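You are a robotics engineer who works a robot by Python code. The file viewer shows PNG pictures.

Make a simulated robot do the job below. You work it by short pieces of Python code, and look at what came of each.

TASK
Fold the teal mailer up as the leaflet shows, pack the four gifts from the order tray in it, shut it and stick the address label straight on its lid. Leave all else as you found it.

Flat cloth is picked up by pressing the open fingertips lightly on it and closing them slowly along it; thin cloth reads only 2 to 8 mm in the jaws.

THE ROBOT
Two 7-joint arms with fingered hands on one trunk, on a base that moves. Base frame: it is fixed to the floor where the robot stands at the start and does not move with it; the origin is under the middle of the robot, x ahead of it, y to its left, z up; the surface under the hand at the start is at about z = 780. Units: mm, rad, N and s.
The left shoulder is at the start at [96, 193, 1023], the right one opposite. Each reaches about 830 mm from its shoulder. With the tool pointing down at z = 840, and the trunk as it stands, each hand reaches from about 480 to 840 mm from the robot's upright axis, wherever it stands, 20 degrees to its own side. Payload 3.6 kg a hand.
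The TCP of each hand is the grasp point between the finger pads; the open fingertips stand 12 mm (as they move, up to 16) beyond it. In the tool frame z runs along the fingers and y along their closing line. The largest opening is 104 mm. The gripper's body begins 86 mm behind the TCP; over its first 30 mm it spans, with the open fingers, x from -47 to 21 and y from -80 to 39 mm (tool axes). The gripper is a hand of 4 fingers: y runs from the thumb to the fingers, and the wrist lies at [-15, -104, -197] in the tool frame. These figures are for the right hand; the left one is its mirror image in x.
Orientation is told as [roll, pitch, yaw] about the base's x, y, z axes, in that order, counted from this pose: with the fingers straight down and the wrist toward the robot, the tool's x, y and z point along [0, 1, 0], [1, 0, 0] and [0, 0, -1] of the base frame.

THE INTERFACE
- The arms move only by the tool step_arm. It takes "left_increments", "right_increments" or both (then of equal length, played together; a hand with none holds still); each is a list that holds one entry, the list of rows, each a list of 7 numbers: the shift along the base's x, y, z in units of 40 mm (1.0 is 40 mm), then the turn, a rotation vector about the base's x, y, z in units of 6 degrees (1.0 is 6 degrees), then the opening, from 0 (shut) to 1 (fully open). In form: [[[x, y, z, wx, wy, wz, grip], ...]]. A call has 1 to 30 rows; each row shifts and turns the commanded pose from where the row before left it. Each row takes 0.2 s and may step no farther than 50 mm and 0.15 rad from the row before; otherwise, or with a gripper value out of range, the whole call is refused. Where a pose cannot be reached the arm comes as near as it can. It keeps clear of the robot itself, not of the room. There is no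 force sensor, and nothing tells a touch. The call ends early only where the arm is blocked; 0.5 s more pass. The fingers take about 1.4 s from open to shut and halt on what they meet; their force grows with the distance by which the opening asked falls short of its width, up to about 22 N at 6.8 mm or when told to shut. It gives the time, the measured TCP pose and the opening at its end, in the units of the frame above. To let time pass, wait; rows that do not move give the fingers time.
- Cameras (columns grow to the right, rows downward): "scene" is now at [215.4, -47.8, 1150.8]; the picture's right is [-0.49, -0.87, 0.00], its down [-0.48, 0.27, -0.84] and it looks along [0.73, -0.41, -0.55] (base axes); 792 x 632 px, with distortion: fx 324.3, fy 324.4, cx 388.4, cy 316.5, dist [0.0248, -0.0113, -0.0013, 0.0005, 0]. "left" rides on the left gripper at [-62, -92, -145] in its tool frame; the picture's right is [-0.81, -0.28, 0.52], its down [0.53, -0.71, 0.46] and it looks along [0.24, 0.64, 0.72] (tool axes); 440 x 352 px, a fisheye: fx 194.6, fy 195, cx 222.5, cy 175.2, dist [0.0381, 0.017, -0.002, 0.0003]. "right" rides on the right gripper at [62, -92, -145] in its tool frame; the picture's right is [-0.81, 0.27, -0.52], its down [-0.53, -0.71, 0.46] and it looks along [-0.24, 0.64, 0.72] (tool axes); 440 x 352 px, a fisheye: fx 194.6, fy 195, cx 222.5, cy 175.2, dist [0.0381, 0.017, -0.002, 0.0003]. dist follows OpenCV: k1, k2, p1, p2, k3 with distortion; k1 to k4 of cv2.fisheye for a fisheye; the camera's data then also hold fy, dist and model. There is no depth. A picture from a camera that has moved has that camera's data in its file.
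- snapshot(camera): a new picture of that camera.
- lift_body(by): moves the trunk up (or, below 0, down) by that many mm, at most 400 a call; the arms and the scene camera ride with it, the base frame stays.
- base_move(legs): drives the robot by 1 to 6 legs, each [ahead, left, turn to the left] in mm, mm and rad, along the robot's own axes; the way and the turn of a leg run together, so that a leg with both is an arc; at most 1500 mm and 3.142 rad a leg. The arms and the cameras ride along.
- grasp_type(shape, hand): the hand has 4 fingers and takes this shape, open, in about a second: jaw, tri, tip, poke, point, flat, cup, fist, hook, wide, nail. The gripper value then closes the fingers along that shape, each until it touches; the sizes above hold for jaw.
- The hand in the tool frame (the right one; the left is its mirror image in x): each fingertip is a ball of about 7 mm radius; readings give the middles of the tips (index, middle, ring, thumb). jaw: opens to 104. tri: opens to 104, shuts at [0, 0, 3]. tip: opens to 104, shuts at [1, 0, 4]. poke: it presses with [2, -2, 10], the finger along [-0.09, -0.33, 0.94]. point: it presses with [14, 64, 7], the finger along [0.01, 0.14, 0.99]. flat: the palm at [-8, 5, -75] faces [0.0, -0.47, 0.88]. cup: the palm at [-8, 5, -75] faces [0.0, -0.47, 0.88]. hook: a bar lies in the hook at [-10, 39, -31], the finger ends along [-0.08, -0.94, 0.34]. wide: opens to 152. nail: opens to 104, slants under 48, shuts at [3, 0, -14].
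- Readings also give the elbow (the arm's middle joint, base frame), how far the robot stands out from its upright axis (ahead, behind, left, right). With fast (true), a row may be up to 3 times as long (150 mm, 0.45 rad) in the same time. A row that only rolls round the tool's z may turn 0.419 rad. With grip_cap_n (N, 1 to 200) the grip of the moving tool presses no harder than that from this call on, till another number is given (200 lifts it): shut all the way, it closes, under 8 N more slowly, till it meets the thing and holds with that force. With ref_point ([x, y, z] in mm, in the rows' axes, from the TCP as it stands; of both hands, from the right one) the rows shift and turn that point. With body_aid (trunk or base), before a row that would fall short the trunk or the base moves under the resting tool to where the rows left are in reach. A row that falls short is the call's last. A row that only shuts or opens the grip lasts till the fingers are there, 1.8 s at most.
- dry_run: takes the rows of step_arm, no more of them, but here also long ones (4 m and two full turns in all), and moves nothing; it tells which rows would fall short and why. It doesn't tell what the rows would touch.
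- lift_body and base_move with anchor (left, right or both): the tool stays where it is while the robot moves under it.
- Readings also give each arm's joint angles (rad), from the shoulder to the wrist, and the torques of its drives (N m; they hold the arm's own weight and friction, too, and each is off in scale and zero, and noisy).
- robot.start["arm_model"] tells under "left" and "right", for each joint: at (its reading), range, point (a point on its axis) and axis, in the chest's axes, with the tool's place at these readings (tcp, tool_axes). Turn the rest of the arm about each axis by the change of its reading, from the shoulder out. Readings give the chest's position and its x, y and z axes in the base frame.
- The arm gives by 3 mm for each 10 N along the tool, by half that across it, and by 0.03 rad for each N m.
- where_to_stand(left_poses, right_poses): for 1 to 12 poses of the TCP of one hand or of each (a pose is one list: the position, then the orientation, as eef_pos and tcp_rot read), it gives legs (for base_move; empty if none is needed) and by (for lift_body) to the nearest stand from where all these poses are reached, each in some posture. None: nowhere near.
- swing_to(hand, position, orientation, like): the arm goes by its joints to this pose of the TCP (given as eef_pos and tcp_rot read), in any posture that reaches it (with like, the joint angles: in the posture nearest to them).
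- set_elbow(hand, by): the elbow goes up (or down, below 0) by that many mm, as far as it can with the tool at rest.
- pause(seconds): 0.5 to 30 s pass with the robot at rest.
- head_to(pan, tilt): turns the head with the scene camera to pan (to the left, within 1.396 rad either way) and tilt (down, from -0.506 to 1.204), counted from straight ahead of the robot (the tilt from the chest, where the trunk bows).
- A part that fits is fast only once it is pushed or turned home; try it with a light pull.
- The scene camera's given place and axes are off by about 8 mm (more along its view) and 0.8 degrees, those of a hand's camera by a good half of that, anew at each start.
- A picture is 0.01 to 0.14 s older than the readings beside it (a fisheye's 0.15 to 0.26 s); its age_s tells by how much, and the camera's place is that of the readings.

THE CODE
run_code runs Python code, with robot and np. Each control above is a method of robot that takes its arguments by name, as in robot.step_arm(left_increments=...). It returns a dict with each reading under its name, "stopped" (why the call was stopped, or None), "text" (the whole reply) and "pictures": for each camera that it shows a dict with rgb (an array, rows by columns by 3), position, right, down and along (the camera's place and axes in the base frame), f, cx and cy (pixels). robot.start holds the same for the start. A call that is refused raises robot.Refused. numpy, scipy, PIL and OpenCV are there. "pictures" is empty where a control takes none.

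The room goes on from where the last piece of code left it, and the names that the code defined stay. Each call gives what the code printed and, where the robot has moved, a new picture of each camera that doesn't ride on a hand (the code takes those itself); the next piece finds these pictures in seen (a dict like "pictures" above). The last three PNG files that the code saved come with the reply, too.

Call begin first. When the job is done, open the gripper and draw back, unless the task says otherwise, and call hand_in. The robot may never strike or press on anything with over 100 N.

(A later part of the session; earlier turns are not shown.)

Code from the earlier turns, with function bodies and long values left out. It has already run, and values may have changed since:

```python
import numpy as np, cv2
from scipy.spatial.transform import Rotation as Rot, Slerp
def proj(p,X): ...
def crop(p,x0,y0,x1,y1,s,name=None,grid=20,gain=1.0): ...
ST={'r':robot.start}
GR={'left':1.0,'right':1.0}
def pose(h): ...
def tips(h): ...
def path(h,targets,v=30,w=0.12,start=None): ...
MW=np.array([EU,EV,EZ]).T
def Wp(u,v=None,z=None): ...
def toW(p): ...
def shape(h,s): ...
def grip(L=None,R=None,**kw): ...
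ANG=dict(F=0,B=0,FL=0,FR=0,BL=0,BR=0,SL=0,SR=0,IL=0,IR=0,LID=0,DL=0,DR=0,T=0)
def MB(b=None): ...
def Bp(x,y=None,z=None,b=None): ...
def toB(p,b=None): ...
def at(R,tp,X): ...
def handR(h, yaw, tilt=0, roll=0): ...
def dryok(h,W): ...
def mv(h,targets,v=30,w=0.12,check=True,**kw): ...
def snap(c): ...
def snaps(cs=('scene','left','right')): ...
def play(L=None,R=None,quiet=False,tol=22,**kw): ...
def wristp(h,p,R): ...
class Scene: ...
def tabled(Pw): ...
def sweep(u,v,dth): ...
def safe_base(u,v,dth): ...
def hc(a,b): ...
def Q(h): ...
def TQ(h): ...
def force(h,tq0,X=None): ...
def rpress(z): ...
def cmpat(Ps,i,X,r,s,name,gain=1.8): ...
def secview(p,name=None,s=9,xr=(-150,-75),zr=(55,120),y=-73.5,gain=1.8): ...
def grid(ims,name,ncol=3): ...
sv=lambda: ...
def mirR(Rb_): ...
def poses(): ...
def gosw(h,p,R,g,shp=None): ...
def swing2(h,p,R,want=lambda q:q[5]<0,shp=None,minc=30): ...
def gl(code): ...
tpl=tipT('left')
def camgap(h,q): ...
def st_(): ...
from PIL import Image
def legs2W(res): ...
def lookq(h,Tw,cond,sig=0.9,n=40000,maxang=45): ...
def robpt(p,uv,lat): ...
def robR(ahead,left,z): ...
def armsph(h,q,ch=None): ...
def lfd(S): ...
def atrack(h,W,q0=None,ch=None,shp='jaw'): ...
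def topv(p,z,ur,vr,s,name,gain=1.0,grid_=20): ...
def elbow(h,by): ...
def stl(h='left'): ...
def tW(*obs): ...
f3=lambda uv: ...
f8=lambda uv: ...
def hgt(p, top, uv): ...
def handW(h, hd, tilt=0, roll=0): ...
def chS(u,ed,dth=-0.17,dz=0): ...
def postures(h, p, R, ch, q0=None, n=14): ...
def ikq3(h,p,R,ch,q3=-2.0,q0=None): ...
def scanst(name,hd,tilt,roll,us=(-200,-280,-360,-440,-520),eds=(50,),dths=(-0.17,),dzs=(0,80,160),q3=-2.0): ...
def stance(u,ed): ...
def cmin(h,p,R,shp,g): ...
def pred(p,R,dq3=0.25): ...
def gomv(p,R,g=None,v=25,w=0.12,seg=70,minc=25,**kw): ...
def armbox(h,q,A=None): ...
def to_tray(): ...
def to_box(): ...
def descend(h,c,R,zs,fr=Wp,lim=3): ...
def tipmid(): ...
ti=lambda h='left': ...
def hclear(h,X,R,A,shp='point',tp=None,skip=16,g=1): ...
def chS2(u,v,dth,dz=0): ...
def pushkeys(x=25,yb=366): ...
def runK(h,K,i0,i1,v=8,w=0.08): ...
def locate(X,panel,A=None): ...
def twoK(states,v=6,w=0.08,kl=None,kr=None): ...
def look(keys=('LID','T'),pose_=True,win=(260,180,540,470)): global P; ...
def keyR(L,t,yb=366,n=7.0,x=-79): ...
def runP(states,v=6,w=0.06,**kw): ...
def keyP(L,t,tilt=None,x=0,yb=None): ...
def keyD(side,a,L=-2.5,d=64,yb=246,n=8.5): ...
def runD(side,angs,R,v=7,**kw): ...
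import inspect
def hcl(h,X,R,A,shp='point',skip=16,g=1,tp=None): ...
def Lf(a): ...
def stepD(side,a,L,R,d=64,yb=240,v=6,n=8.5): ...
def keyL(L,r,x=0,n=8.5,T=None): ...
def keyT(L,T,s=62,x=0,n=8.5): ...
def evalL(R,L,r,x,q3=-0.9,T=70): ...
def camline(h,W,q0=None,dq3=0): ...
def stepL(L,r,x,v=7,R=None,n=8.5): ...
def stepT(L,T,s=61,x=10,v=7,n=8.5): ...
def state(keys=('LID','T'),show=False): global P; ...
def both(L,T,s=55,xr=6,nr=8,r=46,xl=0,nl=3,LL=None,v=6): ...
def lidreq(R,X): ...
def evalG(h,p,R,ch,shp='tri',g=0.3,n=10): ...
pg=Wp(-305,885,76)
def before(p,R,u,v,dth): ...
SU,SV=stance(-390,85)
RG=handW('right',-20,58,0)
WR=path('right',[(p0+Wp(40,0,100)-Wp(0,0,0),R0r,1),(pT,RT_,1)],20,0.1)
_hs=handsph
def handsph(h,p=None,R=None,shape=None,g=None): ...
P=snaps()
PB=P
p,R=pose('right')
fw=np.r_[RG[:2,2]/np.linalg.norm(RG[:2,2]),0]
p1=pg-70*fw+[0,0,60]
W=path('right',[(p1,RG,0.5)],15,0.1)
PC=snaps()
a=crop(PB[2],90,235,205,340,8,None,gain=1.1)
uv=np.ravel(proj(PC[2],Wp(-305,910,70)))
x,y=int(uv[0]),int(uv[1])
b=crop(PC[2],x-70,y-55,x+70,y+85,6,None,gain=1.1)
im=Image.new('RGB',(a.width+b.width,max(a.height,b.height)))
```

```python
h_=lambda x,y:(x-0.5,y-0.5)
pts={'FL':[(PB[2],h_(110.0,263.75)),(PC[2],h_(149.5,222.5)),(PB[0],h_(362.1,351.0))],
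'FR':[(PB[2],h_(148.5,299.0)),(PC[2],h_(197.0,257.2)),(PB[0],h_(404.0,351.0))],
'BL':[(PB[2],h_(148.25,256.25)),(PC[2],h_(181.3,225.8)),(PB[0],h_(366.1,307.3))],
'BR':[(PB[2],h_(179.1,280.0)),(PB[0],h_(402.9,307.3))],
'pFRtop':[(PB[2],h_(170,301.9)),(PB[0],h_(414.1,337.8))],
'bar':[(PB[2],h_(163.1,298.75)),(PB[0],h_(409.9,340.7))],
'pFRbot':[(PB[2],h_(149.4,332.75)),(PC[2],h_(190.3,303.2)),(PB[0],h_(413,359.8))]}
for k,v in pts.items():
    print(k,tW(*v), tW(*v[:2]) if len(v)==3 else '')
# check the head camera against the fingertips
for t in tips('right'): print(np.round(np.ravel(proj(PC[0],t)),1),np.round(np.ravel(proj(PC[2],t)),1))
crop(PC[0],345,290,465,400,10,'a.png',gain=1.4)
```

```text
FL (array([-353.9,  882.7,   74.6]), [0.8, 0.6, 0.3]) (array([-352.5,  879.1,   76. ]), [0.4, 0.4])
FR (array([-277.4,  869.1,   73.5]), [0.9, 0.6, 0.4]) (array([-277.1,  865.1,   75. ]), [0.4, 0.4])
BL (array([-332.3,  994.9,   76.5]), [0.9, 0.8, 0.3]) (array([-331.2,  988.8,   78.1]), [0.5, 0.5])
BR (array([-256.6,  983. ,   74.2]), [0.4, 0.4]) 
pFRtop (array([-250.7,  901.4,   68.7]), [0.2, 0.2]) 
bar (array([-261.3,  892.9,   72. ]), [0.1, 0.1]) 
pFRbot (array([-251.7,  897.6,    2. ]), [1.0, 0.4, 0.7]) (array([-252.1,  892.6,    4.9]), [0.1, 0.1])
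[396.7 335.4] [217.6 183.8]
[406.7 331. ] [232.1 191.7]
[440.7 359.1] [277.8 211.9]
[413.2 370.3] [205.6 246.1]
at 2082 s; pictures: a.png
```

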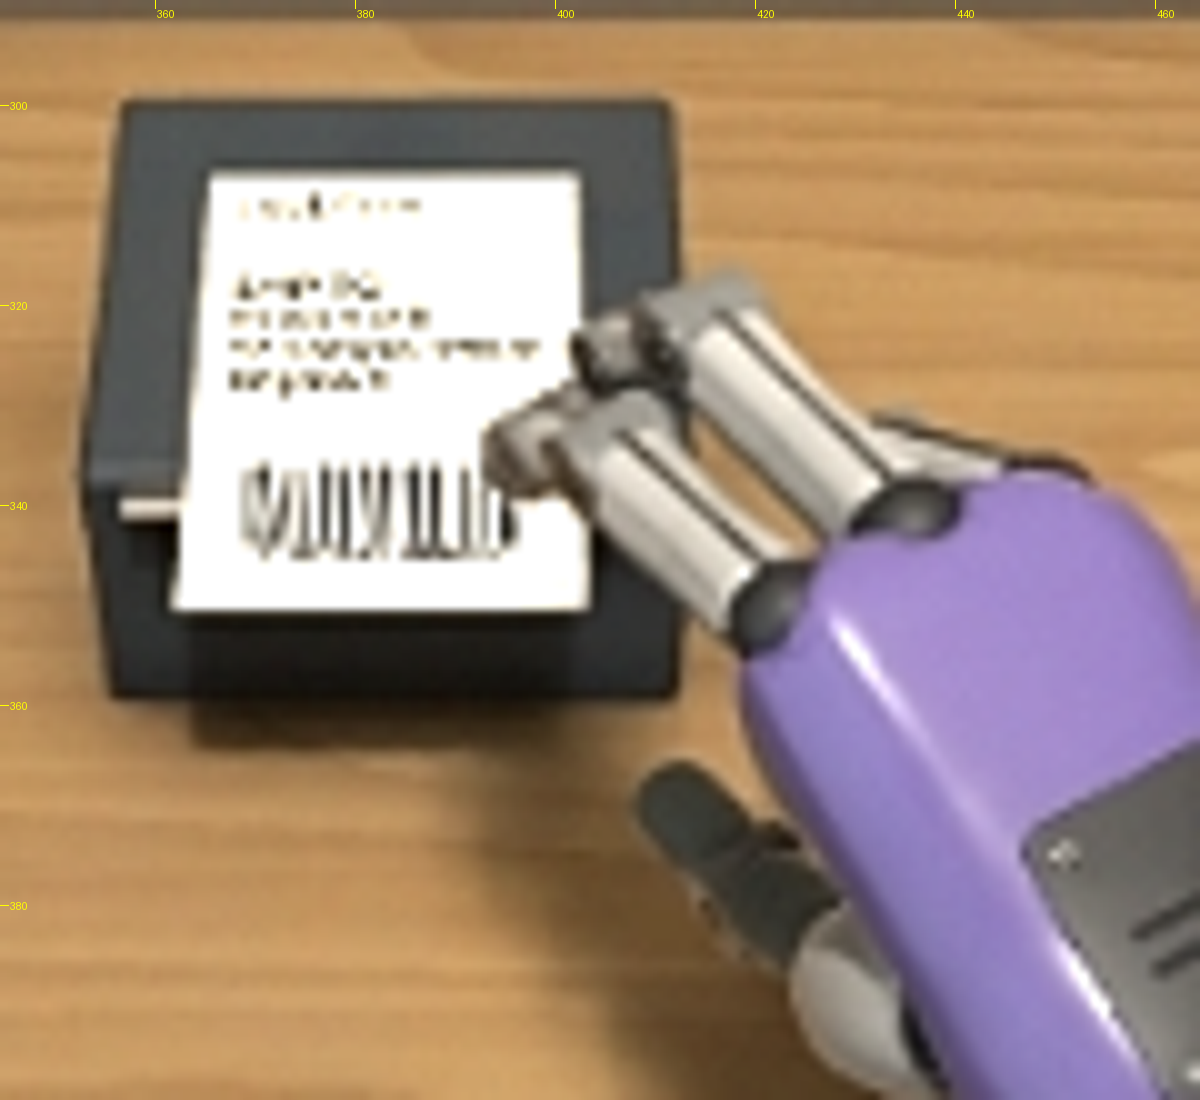

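```python
LFL=np.array([-353.5,882.0]); LFR=np.array([-277.3,868.5]); la=np.array([np.sin(np.radians(10.3)),np.cos(np.radians(10.3))]); lx=np.array([la[1],-la[0]]); LC=(LFL+LFR)/2
Lp=lambda x,s,z:Wp(*(LC+lx*x+la*s),z)
def toL(X):
    w=toW(X); d=w[...,:2]-LC; return np.stack([d@lx,d@la,w[...,2]],-1)
RG=handW('right',-9,61,0); fw=np.r_[RG[:2,2]/np.linalg.norm(RG[:2,2]),0]
pgr=Lp(2,15.5,75.5)-3*RG[:,2]; print(toW(pgr))
W=path('right',[(pgr-50*fw+[0,0,20],RG,0.35),(pgr-45*fw,RG,0.35),(pgr,RG,0.35)],10,0.08); print(atrack('right',W),dryok('right',W))
q=atrack('right',W)['q']; S=np.r_[armsph('right',q),handsph('right',pgr,RG,'jaw',0.35)]; print('table',np.min(tabled(S[:,:3]).ravel()-S[:,3]),'box',(Scene(ANG).dist(toB(S[:,:3]))-S[:,3:]).min())
print(np.round(tabled(armsph('right',q)[:,:3]).ravel()-armsph('right',q)[:,3]))
```

```text
[-310.25  887.55   76.95]
{'err': np.float64(0.0), 'margin': np.float64(0.36), 'arm': np.float64(92.0), 'hand': np.float64(41.0), 'cam': np.float64(91.0), 'q': array([ 0.39, -0.04, -0.35,  1.48,  0.05,  0.22, -0.1 ]), 'elbow': array([-209.,  389.,  133.])} every row is in reach
table 25.11610131165537 box 144.79751298613385
[ 25.  34.  38.  32.  31.  37.  43.  59.  72.  76.  75. 141. 203. 263. 323.]
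at 2082 s; pictures: scene
```

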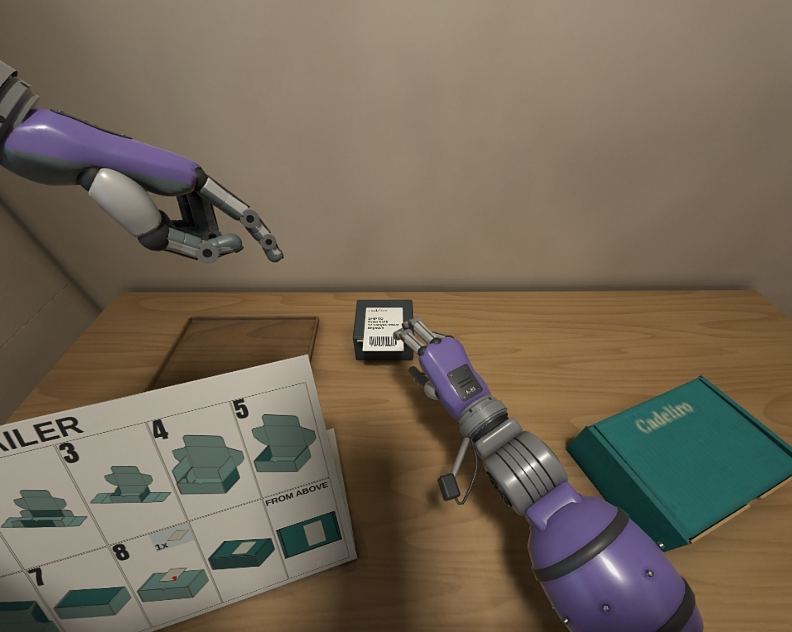

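```python
mv('right',[(pgr-50*fw+[0,0,20],RG,0.35),(pgr-45*fw,RG,0.35)],v=10,w=0.08,quiet=True); stl('right'); print(toL(tips('right')).round(1))
robot.pause(seconds=0.6); PD=snaps()
from PIL import ImageDraw
def mark(p,win,s,Xs,gain=1.2,lines=None):
    im=crop(p,*win,s,None,gain=gain); d=ImageDraw.Draw(im)
    f=lambda X:(np.ravel(proj(p,X))+0.5-win[:2])*s
    for X in Xs:
        u=f(X); d.ellipse([u[0]-3,u[1]-3,u[0]+3,u[1]+3],outline=(255,0,0))
    for L_ in (lines or []):
        for A_,B_ in zip(L_,list(L_[1:])+[L_[0]]):
            d.line([tuple(f(A_+(B_-A_)*t)) for t in np.linspace(0,1,9)],fill=(255,0,0))
    return im
def side(ims,name):
    im=Image.new('RGB',(sum(i.width for i in ims),max(i.height for i in ims))); x=0
    for i in ims: im.paste(i,(x,0)); x+=i.width
    im.save(name)
LQ=[Lp(-38.5,0,74.5),Lp(38.5,0,74.5),Lp(38.5,114,75),Lp(-38.5,114,75)]
side([mark(PD[2],(130,150,290,290),6,list(tips('right')),lines=[LQ]),mark(PD[0],(335,290,455,430),6,list(tips('right')),lines=[LQ])],'a.png')
```

```text
elbow [-210.  344.  136.] [ 0.24 -0.03 -0.32  1.62 -0.14  0.23  0.06] leaf arm 95 hand 40 cam 92 tcp [-305.2  842.8   76.3]
[[  2.1 -17.4  96.1]
 [ 19.2 -12.2  96. ]
 [ 56.7 -70.2  96.8]
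 [ 19.1 -39.7  52.4]]
at 2084 s; pictures: scene, a.png
```

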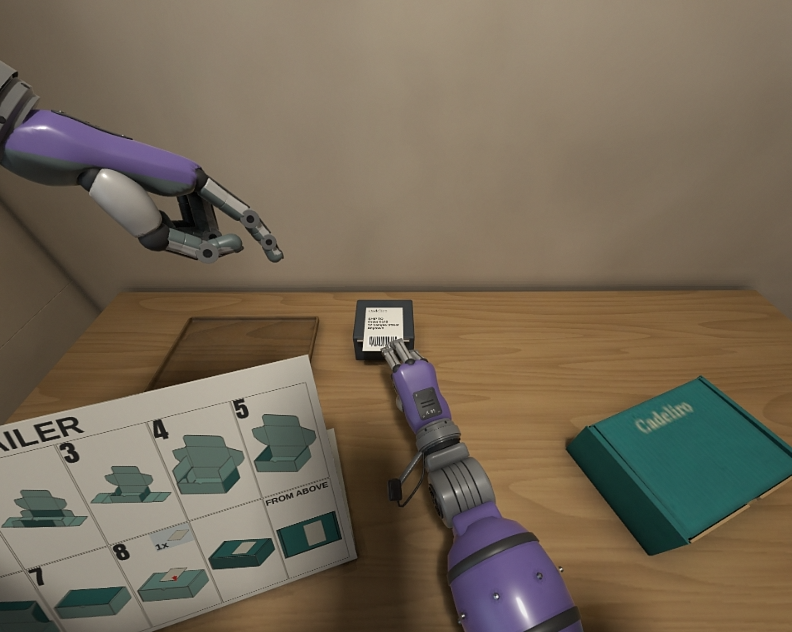

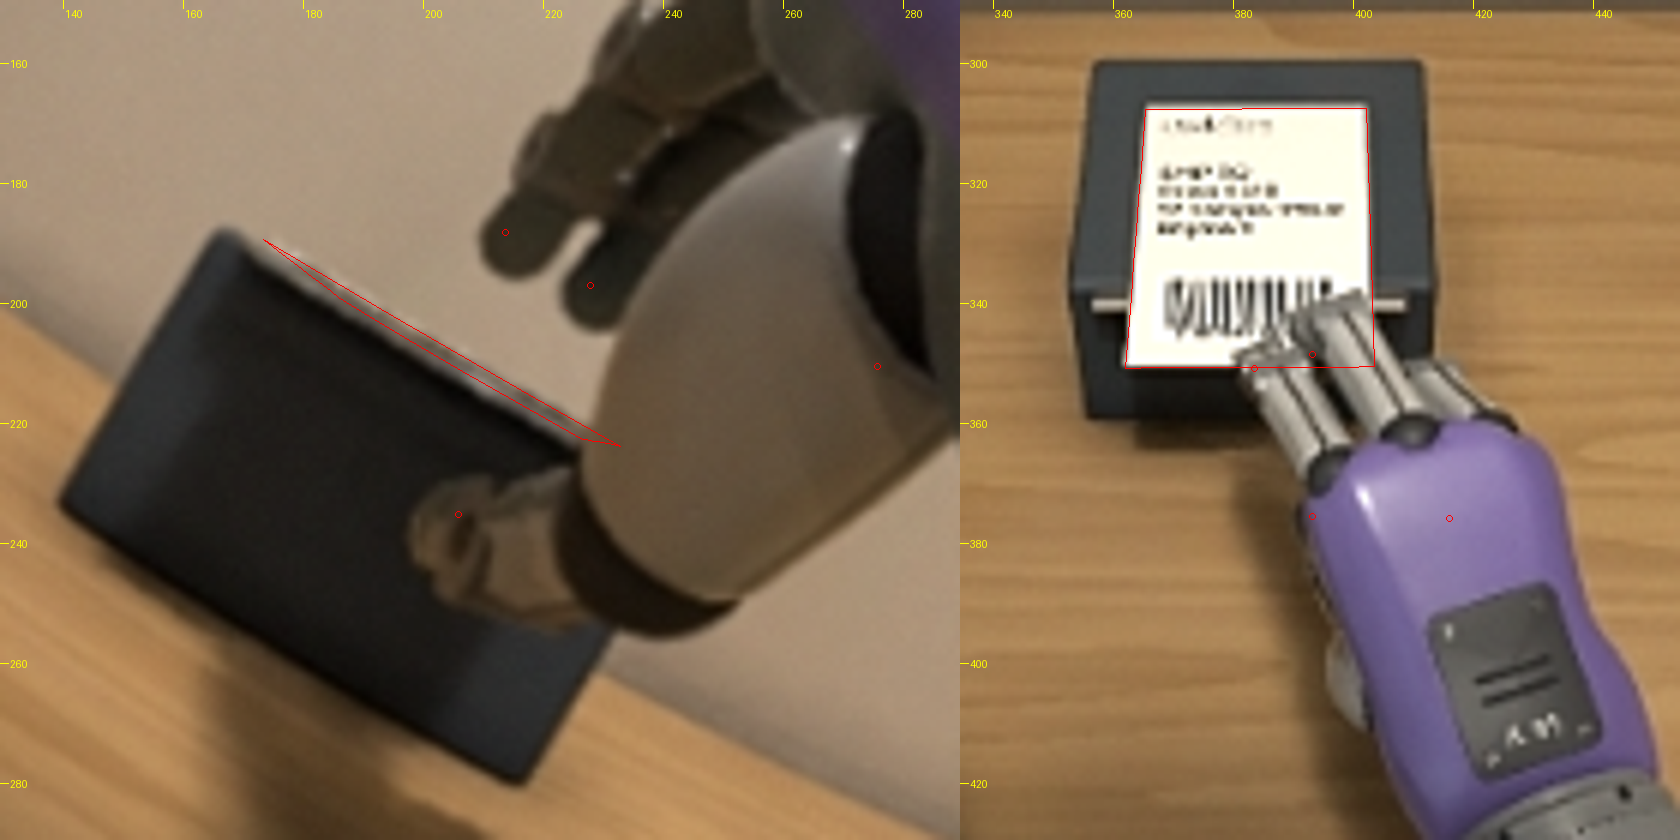

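```python
pgr=Lp(1,16,76)-3*RG[:,2]
mv('right',[(pgr,RG,0.35)],v=7,quiet=True); print(toL(tips('right')).round(1))
grip(R=0.15,quiet=True,grip_cap_n=6); print(ST['r']['right_width'],toL(tips('right')).round(1))
robot.pause(seconds=0.5); PD=snaps()
side([mark(PD[2],(130,140,290,280),6,list(tips('right')),lines=[LQ]),mark(PD[0],(335,290,455,430),6,list(tips('right')),lines=[LQ])],'a.png')
```

```text
[[-13.1  25.9  96.4]
 [  4.   31.1  96.2]
 [ 41.7 -26.8  97.2]
 [  4.    3.5  52.7]]
17.8 [[ -9.7  16.8  87.2]
 [  6.6  23.3  88.3]
 [ 42.6 -29.7  96.9]
 [  3.2   6.2  62.7]]
at 2088 s; pictures: scene, a.png
```

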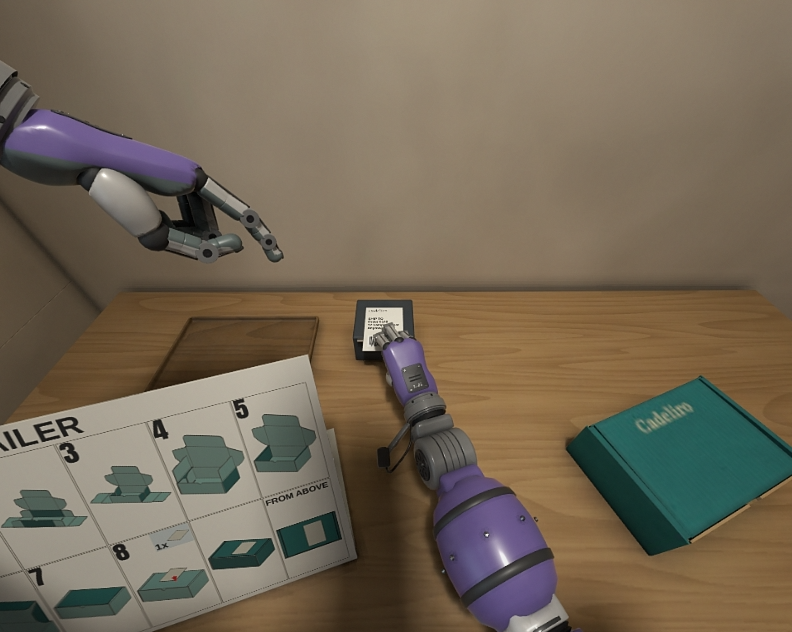

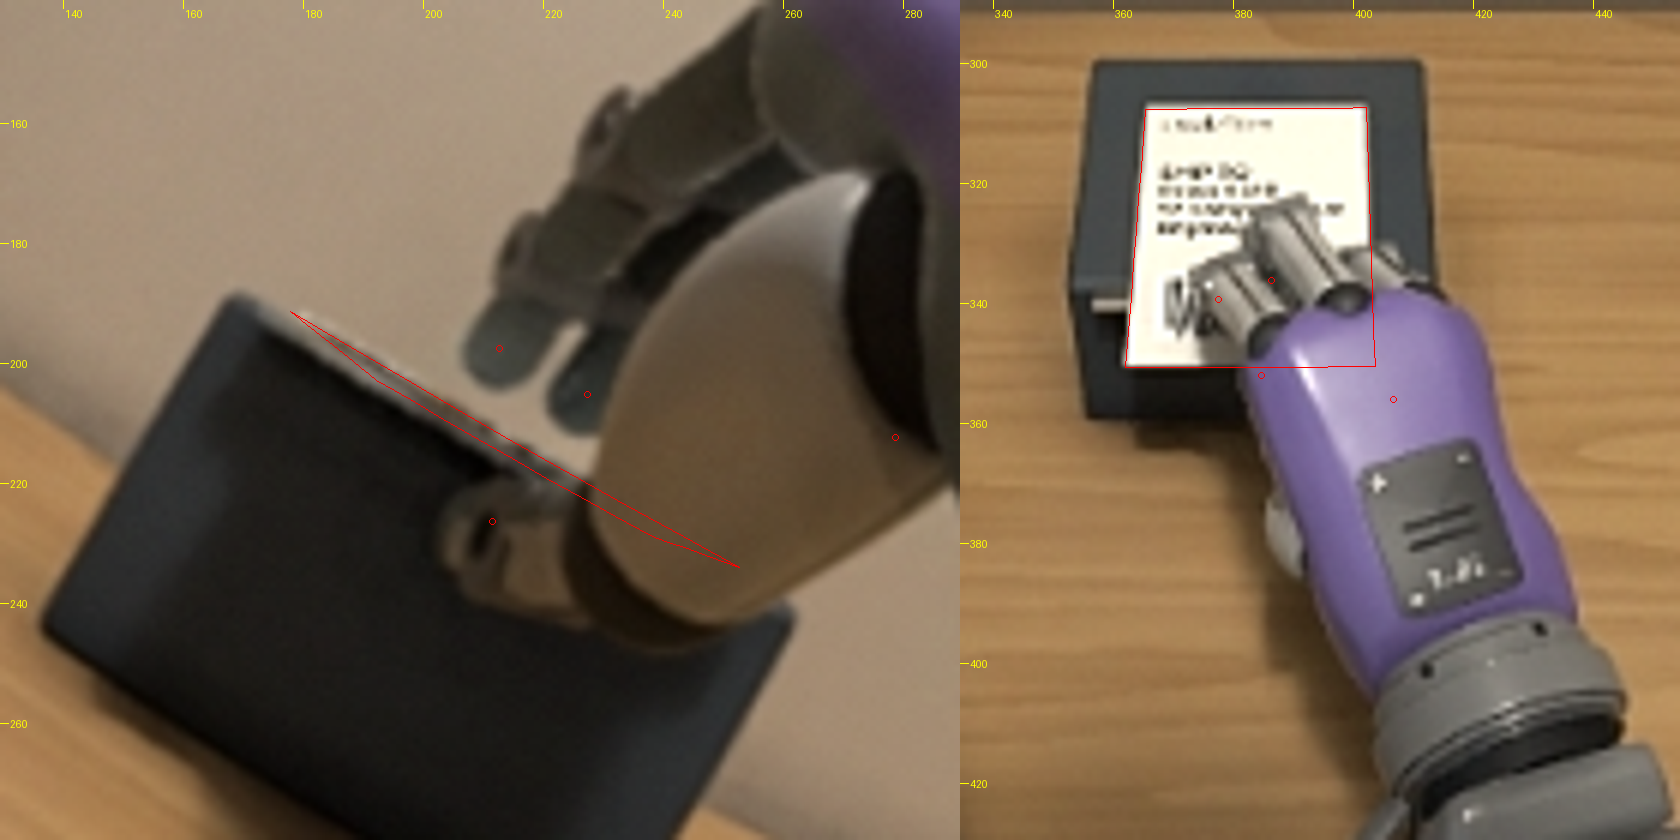

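```python
pgr=Lp(1,20,76)-3*RG[:,2]
mv('right',[(pgr,RG,0.15)],v=4,quiet=True); print(toL(tips('right')).round(1)); tqR=TQ('right')
grip(R=0.0,quiet=True,grip_cap_n=6); robot.pause(seconds=1.0); grip(R=0.0,quiet=True); print(ST['r']['right_width'],toL(tips('right')).round(1),force('right',tqR))
PD=snaps()
side([mark(PD[2],(130,140,290,280),6,list(tips('right')),lines=[LQ]),mark(PD[0],(335,290,455,430),6,list(tips('right')),lines=[LQ])],'a.png')
```

```text
[[-10.8  23.9  88.7]
 [  6.2  30.3  89.1]
 [ 41.8 -24.   98.1]
 [  3.4  12.1  61.5]]
2.1 [[ -8.2  19.3  82. ]
 [  8.1  26.2  83.8]
 [ 45.9 -32.5 105.4]
 [  3.5  14.8  69.2]] [ 2.8  1.1 -3.2]
at 2092 s; pictures: scene, a.png
```

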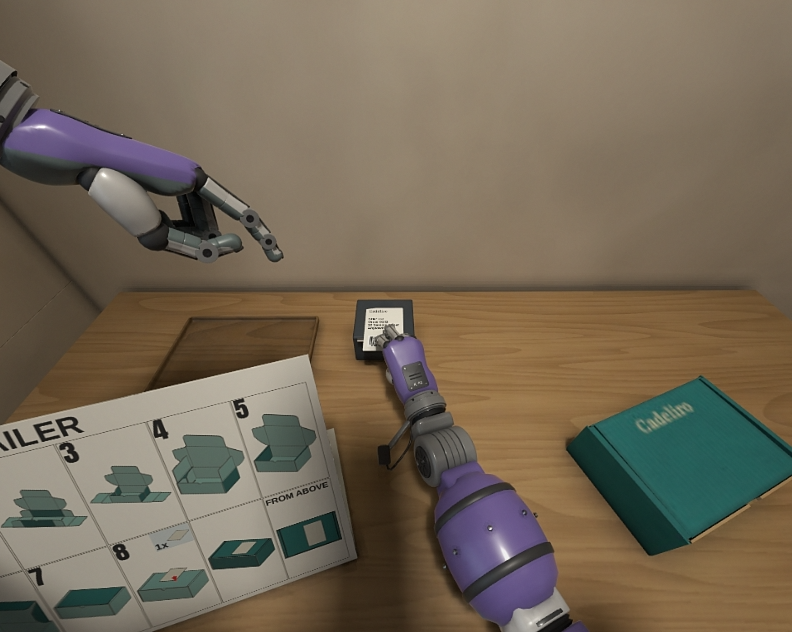

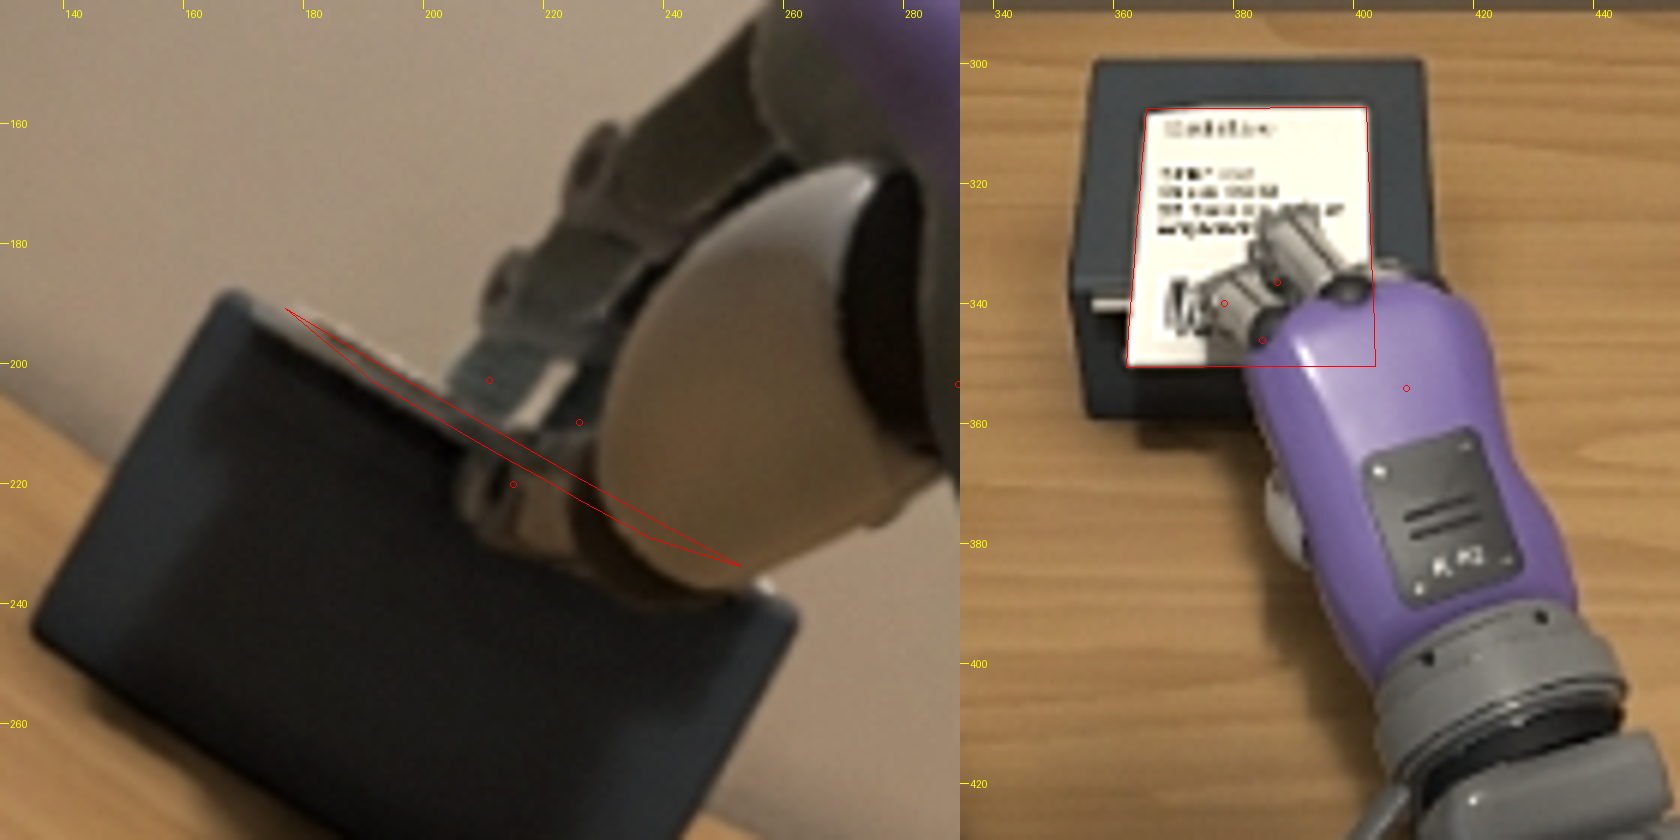

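```python
mv('right',[(pgr+[0,0,12],RG,0.0)],v=3,quiet=True); print(ST['r']['right_width'],toL(tips('right')).round(1),force('right',tqR))
mv('right',[(pgr+[0,0,30],RG,0.0)],v=4,quiet=True); print(ST['r']['right_width'],toL(tips('right')).round(1),force('right',tqR))
robot.pause(seconds=0.5); PD=snaps()
side([mark(PD[2],(130,140,290,280),6,list(tips('right')),lines=[LQ]),mark(PD[0],(335,280,455,420),6,list(tips('right')),lines=[LQ])],'a.png')
```

```text
1.3 [[ -8.8  20.2  92.3]
 [  8.1  25.6  92.3]
 [ 45.3 -31.5 116. ]
 [  2.7  16.7  80. ]] [-0.5  2.4 -0.6]
1.3 [[ -8.3  19.7 109.5]
 [  8.   25.4 109.2]
 [ 46.9 -29.6 133.8]
 [  1.6  17.1  99.5]] [-0.2  1.3 -0.3]
at 2095 s; pictures: scene, a.png
```

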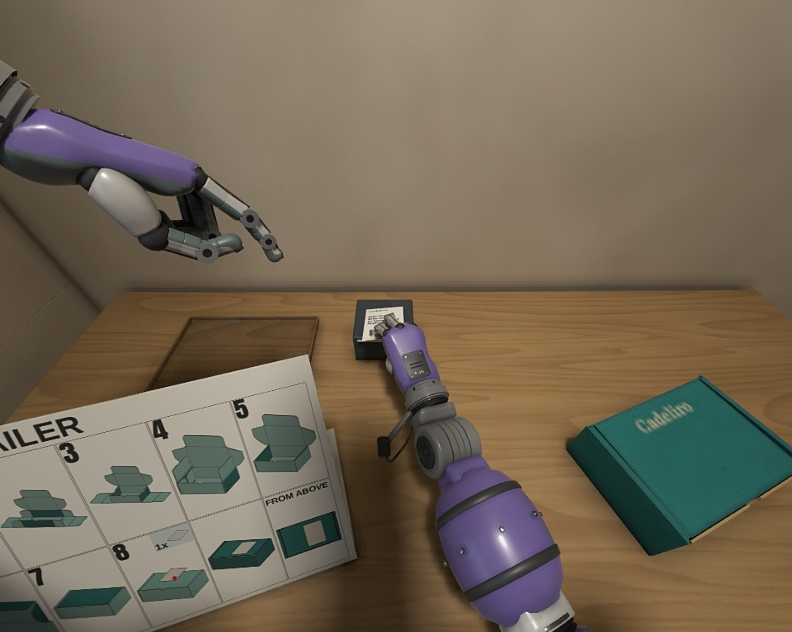

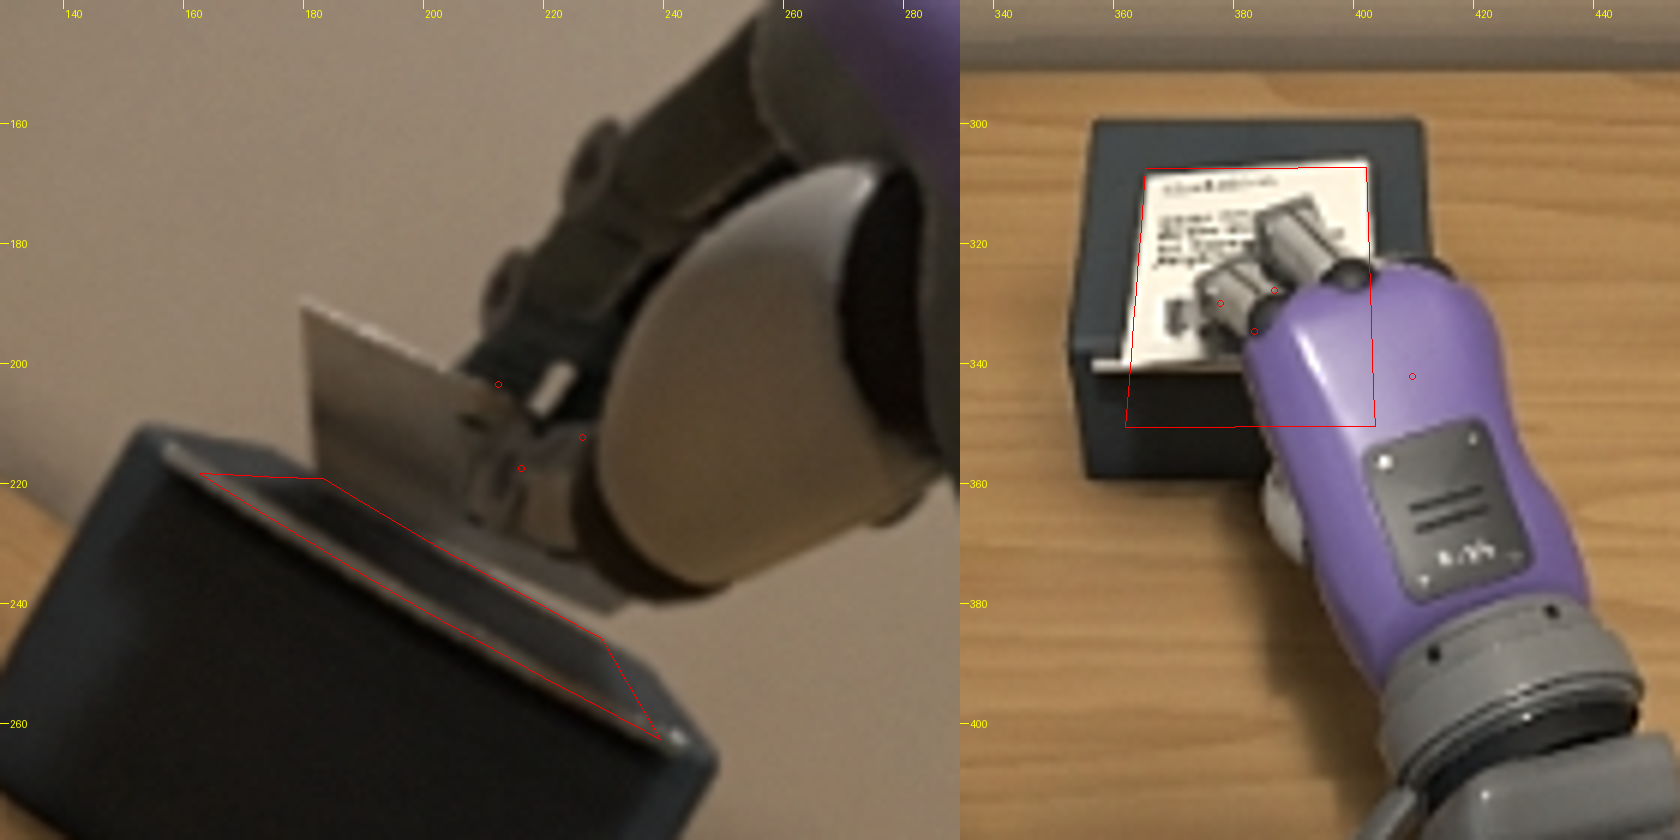

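```python
mv('right',[(pgr+[0,0,70],RG,0.0)],v=5,quiet=True)
mv('right',[(pgr+[0,0,120],RG,0.0)],v=10,quiet=True); print(ST['r']['right_width'],toL(tips('right')).round(1)); stl('right')
robot.pause(seconds=0.7); PD=snaps()
side([mark(PD[2],(130,140,290,280),6,list(tips('right'))),mark(PD[0],(335,240,455,380),6,list(tips('right')))],'a.png')
crop(PD[1],0,0,440,352,3,'b.png',gain=1.2)
```

```text
2.9 [[ -9.6  19.3 200.7]
 [  7.1  25.1 199.9]
 [ 45.8 -29.9 224.7]
 [  1.1  15.6 190.6]]
  elbow [-228.  394.  137.] [ 0.39 -0.11 -0.31  1.87  0.17 -0.19 -0.27] leaf arm 95 hand 39 cam 88 tcp [-311.7  891.9  196.4]
at 2099 s; pictures: scene, a.png, b.png
```

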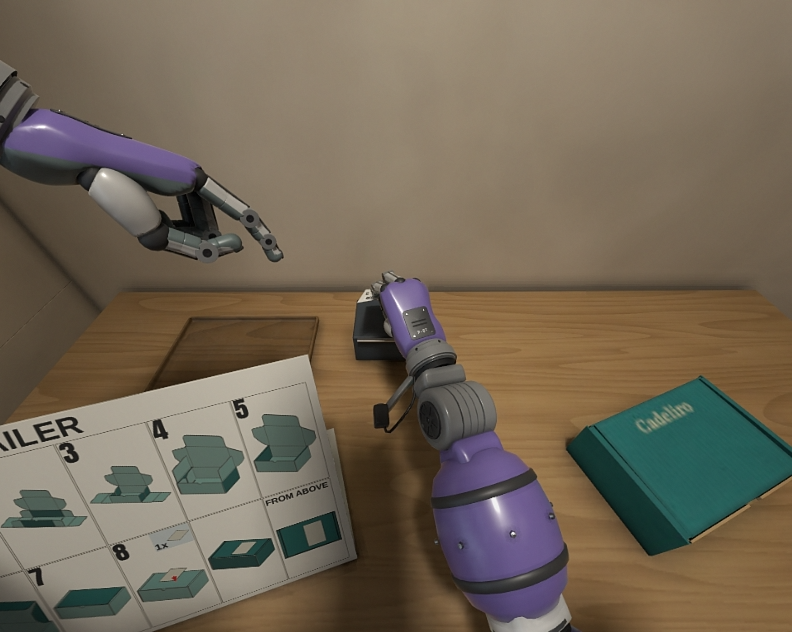

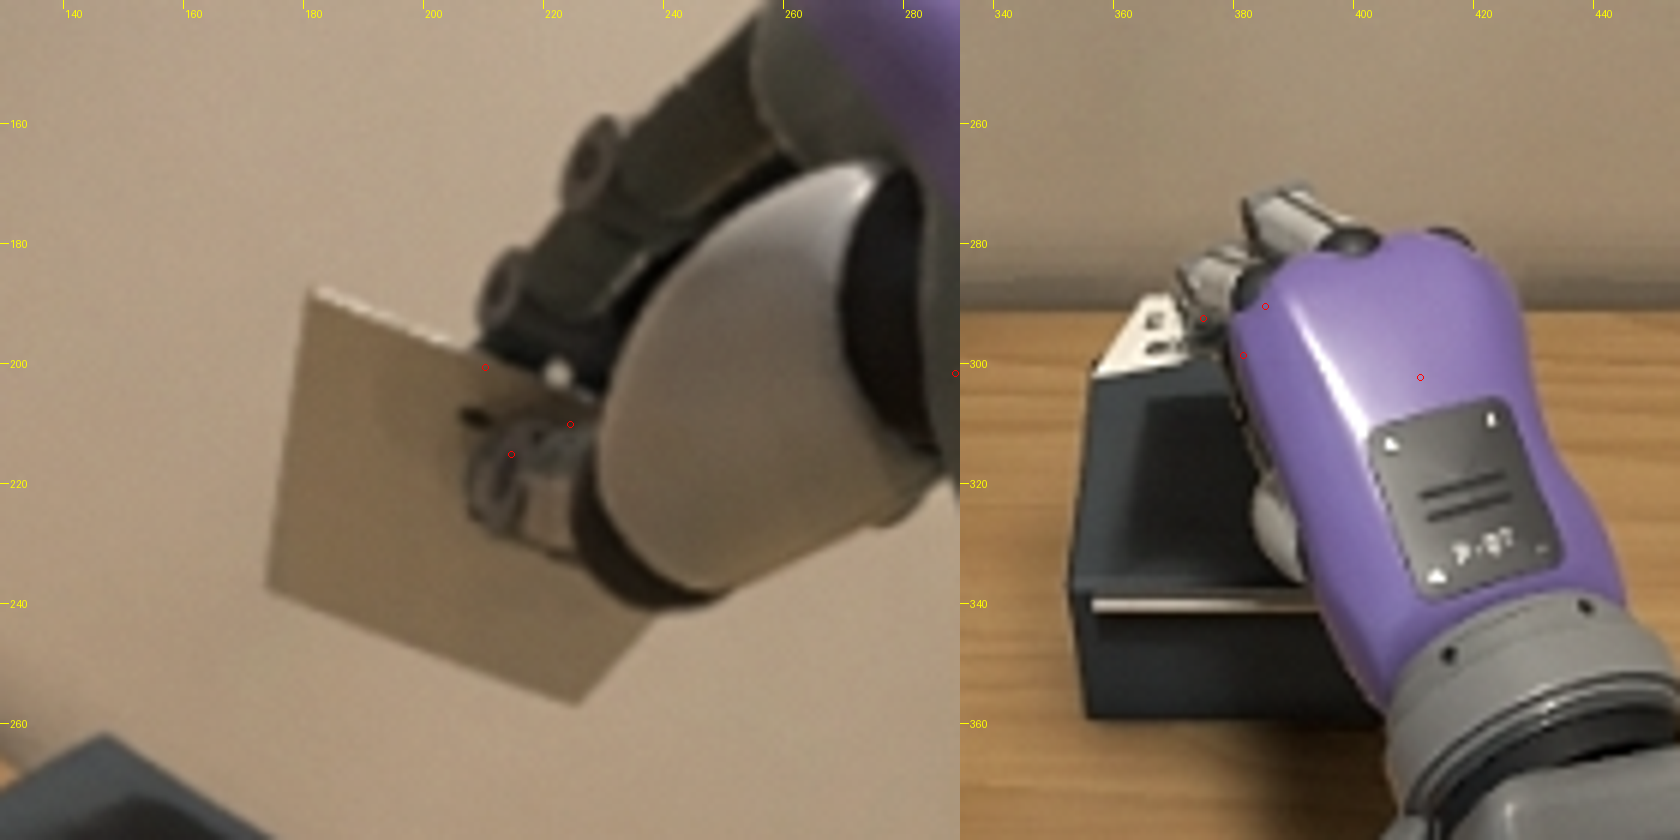

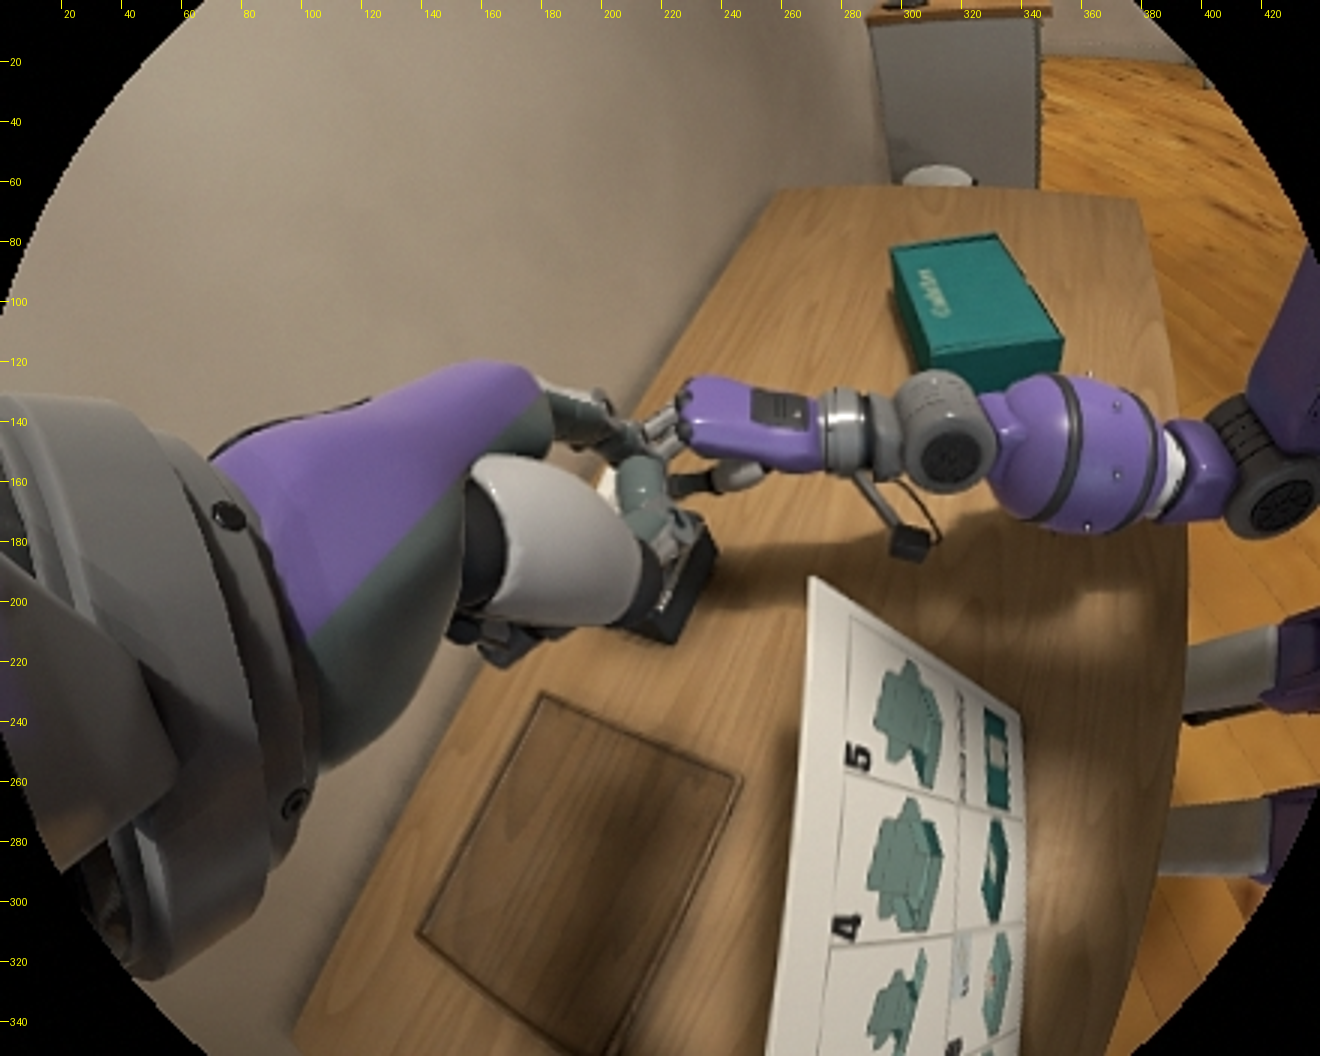

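```python
from scipy.optimize import least_squares
LW,LH=76.5,114.0
LCOR={'FL':(-LW/2,0),'FR':(LW/2,0),'BR':(LW/2,LH),'BL':(-LW/2,LH)}
def labpts(o,Rl): return {k:o+Rl@np.array([*v,0]) for k,v in LCOR.items()}
def fitlab(obs,edges,o0,Rl0,extra=None):
    def res(x):
        Rl=Rot.from_rotvec(x[3:]).as_matrix()@Rl0; C=labpts(o0+x[:3],Rl); r=[]
        for p,k,uv in obs: r+=list(np.ravel(proj(p,C[k]))-uv)
        for p,k1,k2,uv in edges:
            U=np.array([np.ravel(proj(p,C[k1]+(C[k2]-C[k1])*t)) for t in np.linspace(0,1,25)]); j=min(max(np.argmin(np.linalg.norm(U-uv,axis=1)),1),23)
            d=U[j+1]-U[j-1]; d/=np.linalg.norm(d); e=np.array(uv)-U[j]; r.append(d[0]*e[1]-d[1]*e[0])
        if extra: r+=extra(o0+x[:3],Rl)
        return np.array(r)
    s=least_squares(res,np.zeros(6),x_scale=[1,1,1,.01,.01,.01]); print('res',np.round(s.fun,1))
    return o0+s.x[:3],Rot.from_rotvec(s.x[3:]).as_matrix()@Rl0
Rl0=np.c_[MW@[*lx,0],MW@[*la,0],[0,0,1]]; Rl0=Rl0@Rot.from_euler('x',-30,degrees=True).as_matrix()
o,Rl=fitlab([(PD[2],'FL',h_(181.3,188.3)),(PD[2],'BL',h_(174.0,238.5)),(PD[2],'BR',h_(226.2,258.0)),(PD[0],'FL',h_(356.7,303.0)),(PD[0],'BL',h_(365.5,289.3))],
  [(PD[2],'FL','FR',h_(229.2,207.5)),(PD[2],'FR','BR',h_(238,243.7))],Lp(0,0,205),Rl0)
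print({k:toL(v).round(1).tolist() for k,v in labpts(o,Rl).items()})
p,R=pose('right'); LABo=R.T@(o-p); LABR=R.T@Rl; print(LABo.round(1)); print(LABR.round(3)); print('tips in label',np.round((tips('right')-o)@Rl,1))
print('wrist in label',np.round(Rl.T@(wristp('right',p,R)-o)))
```

```text
res [-0.6 -0.   0.2 -0.5 -0.3 -0.1  0.8 -0.5  0.5  0.6  0.   0.2]
{'FL': [-38.0, 2.7, 195.8], 'FR': [37.5, 6.1, 207.3], 'BR': [42.0, 103.8, 148.7], 'BL': [-33.6, 100.4, 137.2]}
[  5.   -1.1 -12.6]
[[-0.95 -0.32 -0.03]
 [-0.01 -0.06  1.  ]
 [-0.32  0.95  0.06]]
tips in label [[ -8.7  12.8   8.4]
 [  7.9  18.9   8.1]
 [ 47.4 -39.5  -5. ]
 [  0.2  15.3  -3.7]]
wrist in label [  79. -162. -113.]
at 2099 s; pictures: none, as the robot has not moved
```

```python
ZLID=lambda y:85.6-(75-y)*np.tan(np.radians(2.1))
def labtarget(th=23,gap=0,x=20,yfar=57.0,yaw=0,roll=0):
    Rl=MB()@Rot.from_euler('z',yaw,degrees=True).as_matrix()@Rot.from_euler('x',-th,degrees=True).as_matrix()@Rot.from_euler('y',roll,degrees=True).as_matrix()
    far=Bp(x,yfar,ZLID(yfar)+1.0+gap); o=far-Rl[:,1]*LH
    R=Rl@LABR.T; return o-R@LABo,R
pP,RP=labtarget(); print(toB(pP).round(1),toB(wristp('right',pP,RP)).round(),cmin('right',pP,RP,'jaw',0.0),cmin('right',pP,RP,'jaw',0.15))
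RL3=handR('left',66,0,8); pPin=at(RL3,tpl,Bp(20,48,96))
for u,v,dth in [(75,90,0.02),(60,60,0.05),(90,110,0.1),(40,110,0.0),(110,80,0.15)]:
    ch=chS2(u,v,dth); print(u,v,dth); print('  R',evalG('right',pP,RP,ch,shp='jaw',g=0.0)[:2]); print('  L',[x[:2]+x[8:] for x in evalG('left',pPin,RL3,ch,shp='point',g=1)[:1]])
print(hc(handsph('left',pPin,RL3,'point',1),handsph('right',pP,RP,'jaw',0.15)))
```

```text
[ 20.7 -34.7 127.1] [  99. -241.   90.] (19, 'F') (14, 'F')
75 90 0.02
  R [([0.7, 0.7, -1.12, 1.72, 1.28, 0.81, -0.59], 0.79, 'tab', 35, 'leaf', 509, 'box', 19, 'cam', 102, [444.0, 241.0, 203.0]), ([0.33, 0.38, -0.5, 1.72, 0.44, 0.44, -0.05], 0.79, 'tab', 35, 'leaf', 509, 'box', 19, 'cam', 92, [370.0, 155.0, 149.0])]
  L [([1.35, 0.47, -1.05, 1.37, 1.28, -1.04, -0.27], 0.87, 'cam', 54, [-241.0, 384.0, 285.0])]
60 60 0.05
  R [([0.39, 0.42, -0.48, 1.65, 0.47, 0.45, -0.0], 0.82, 'tab', 35, 'leaf', 509, 'box', 19, 'cam', 91, [364.0, 153.0, 154.0]), ([1.21, 0.77, -1.77, 1.65, 1.63, 1.18, -0.55], 0.79, 'tab', 35, 'leaf', 509, 'box', 19, 'cam', 99, [437.0, 308.0, 271.0])]
  L [([1.42, 0.31, -1.06, 1.13, 1.32, -1.04, -0.38], 0.71, 'cam', 50, [-219.0, 370.0, 294.0])]
90 110 0.1
  R [([0.19, 0.35, -0.4, 1.81, 0.41, 0.44, -0.09], 0.71, 'tab', 35, 'leaf', 509, 'box', 19, 'cam', 93, [376.0, 158.0, 149.0]), ([1.28, 0.75, -2.0, 1.81, -1.42, -1.41, 2.43], 0.56, 'tab', 35, 'leaf', 509, 'box', 19, 'cam', 100, [451.0, 386.0, 278.0])]
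  L [([1.75, 0.49, -1.73, 1.4, 1.71, -0.66, -0.24], 0.84, 'cam', 68, [-257.0, 414.0, 375.0])]
40 110 0.0
  R [([0.27, 0.48, -0.49, 1.77, 0.46, 0.48, -0.01], 0.74, 'tab', 35, 'leaf', 509, 'box', 19, 'cam', 91, [364.0, 155.0, 161.0]), ([0.15, 0.06, -0.06, 1.77, -0.75, 0.55, 0.96], 0.46, 'tab', 35, 'leaf', 509, 'box', 19, 'cam', 72, [250.0, 117.0, 136.0])]
  L [([1.33, 0.46, -1.08, 1.47, 1.2, -1.02, -0.12], 0.87, 'cam', 60, [-269.0, 407.0, 280.0])]
110 80 0.15
  R [([0.97, 0.77, -1.52, 1.74, 1.58, 1.14, -0.73], 0.77, 'tab', 35, 'leaf', 509, 'box', 19, 'cam', 104, [467.0, 324.0, 239.0]), ([0.25, 0.3, -0.37, 1.74, 0.41, 0.42, -0.1], 0.7, 'tab', 35, 'leaf', 509, 'box', 19, 'cam', 93, [377.0, 157.0, 143.0])]
  L [([1.73, 0.37, -1.68, 1.16, 1.86, -0.74, -0.48], 0.78, 'cam', 58, [-219.0, 383.0, 368.0])]
54.203991037613434
at 2099 s; pictures: none, as the robot has not moved
```

```python
mv('right',[(Wp(-270,860,235),RG,0.0)],v=10,w=0.06,quiet=True); stl('right')
s1=sweep(-50,165,-0.17); print(s1)
safe_base(-50,165,-0.17); print(ST['r']['right_width'])
safe_base(75,90,0.02); print(ST['r']['right_width']); stl('right'); stl('left')
robot.pause(seconds=0.7); P=snaps()
p,R=pose('right'); C=labpts(p+R@LABo,R@LABR); LQ=[C[k] for k in ('FL','FR','BR','BL')]
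side([mark(P[2],(130,140,290,280),6,[],lines=[LQ])],'a.png')
```

```text
elbow [-184.  375.  135.] [ 0.36  0.04 -0.29  2.09  0.09 -0.33 -0.06] leaf arm 150 hand 90 cam 86 tcp [-269.9  858.5  234.4]
{'left': (279, 99), 'right': (62, 90)}
sweep {'left': (279, 99), 'right': (62, 90)}
base None [191.4, -312.3, -0.39]
1.6
sweep {'left': (273, 244), 'right': (114, 376)}
base None [91.7, -419.1, -0.194]
0.9
  elbow [265. 164. 136.] [ 0.35  0.04 -0.29  2.09  0.09 -0.33 -0.06] leaf arm 588 hand 493 cam 87 tcp [ 90.2 623.2 233.5]
  elbow [-399.  285.  408.] [ 1.54  1.13 -0.67  2.11  1.79 -1.44  0.2 ] leaf arm 366 hand 376 cam 58 tcp [-106.9  488.6  362.3]
at 2108 s; pictures: scene, a.png
```

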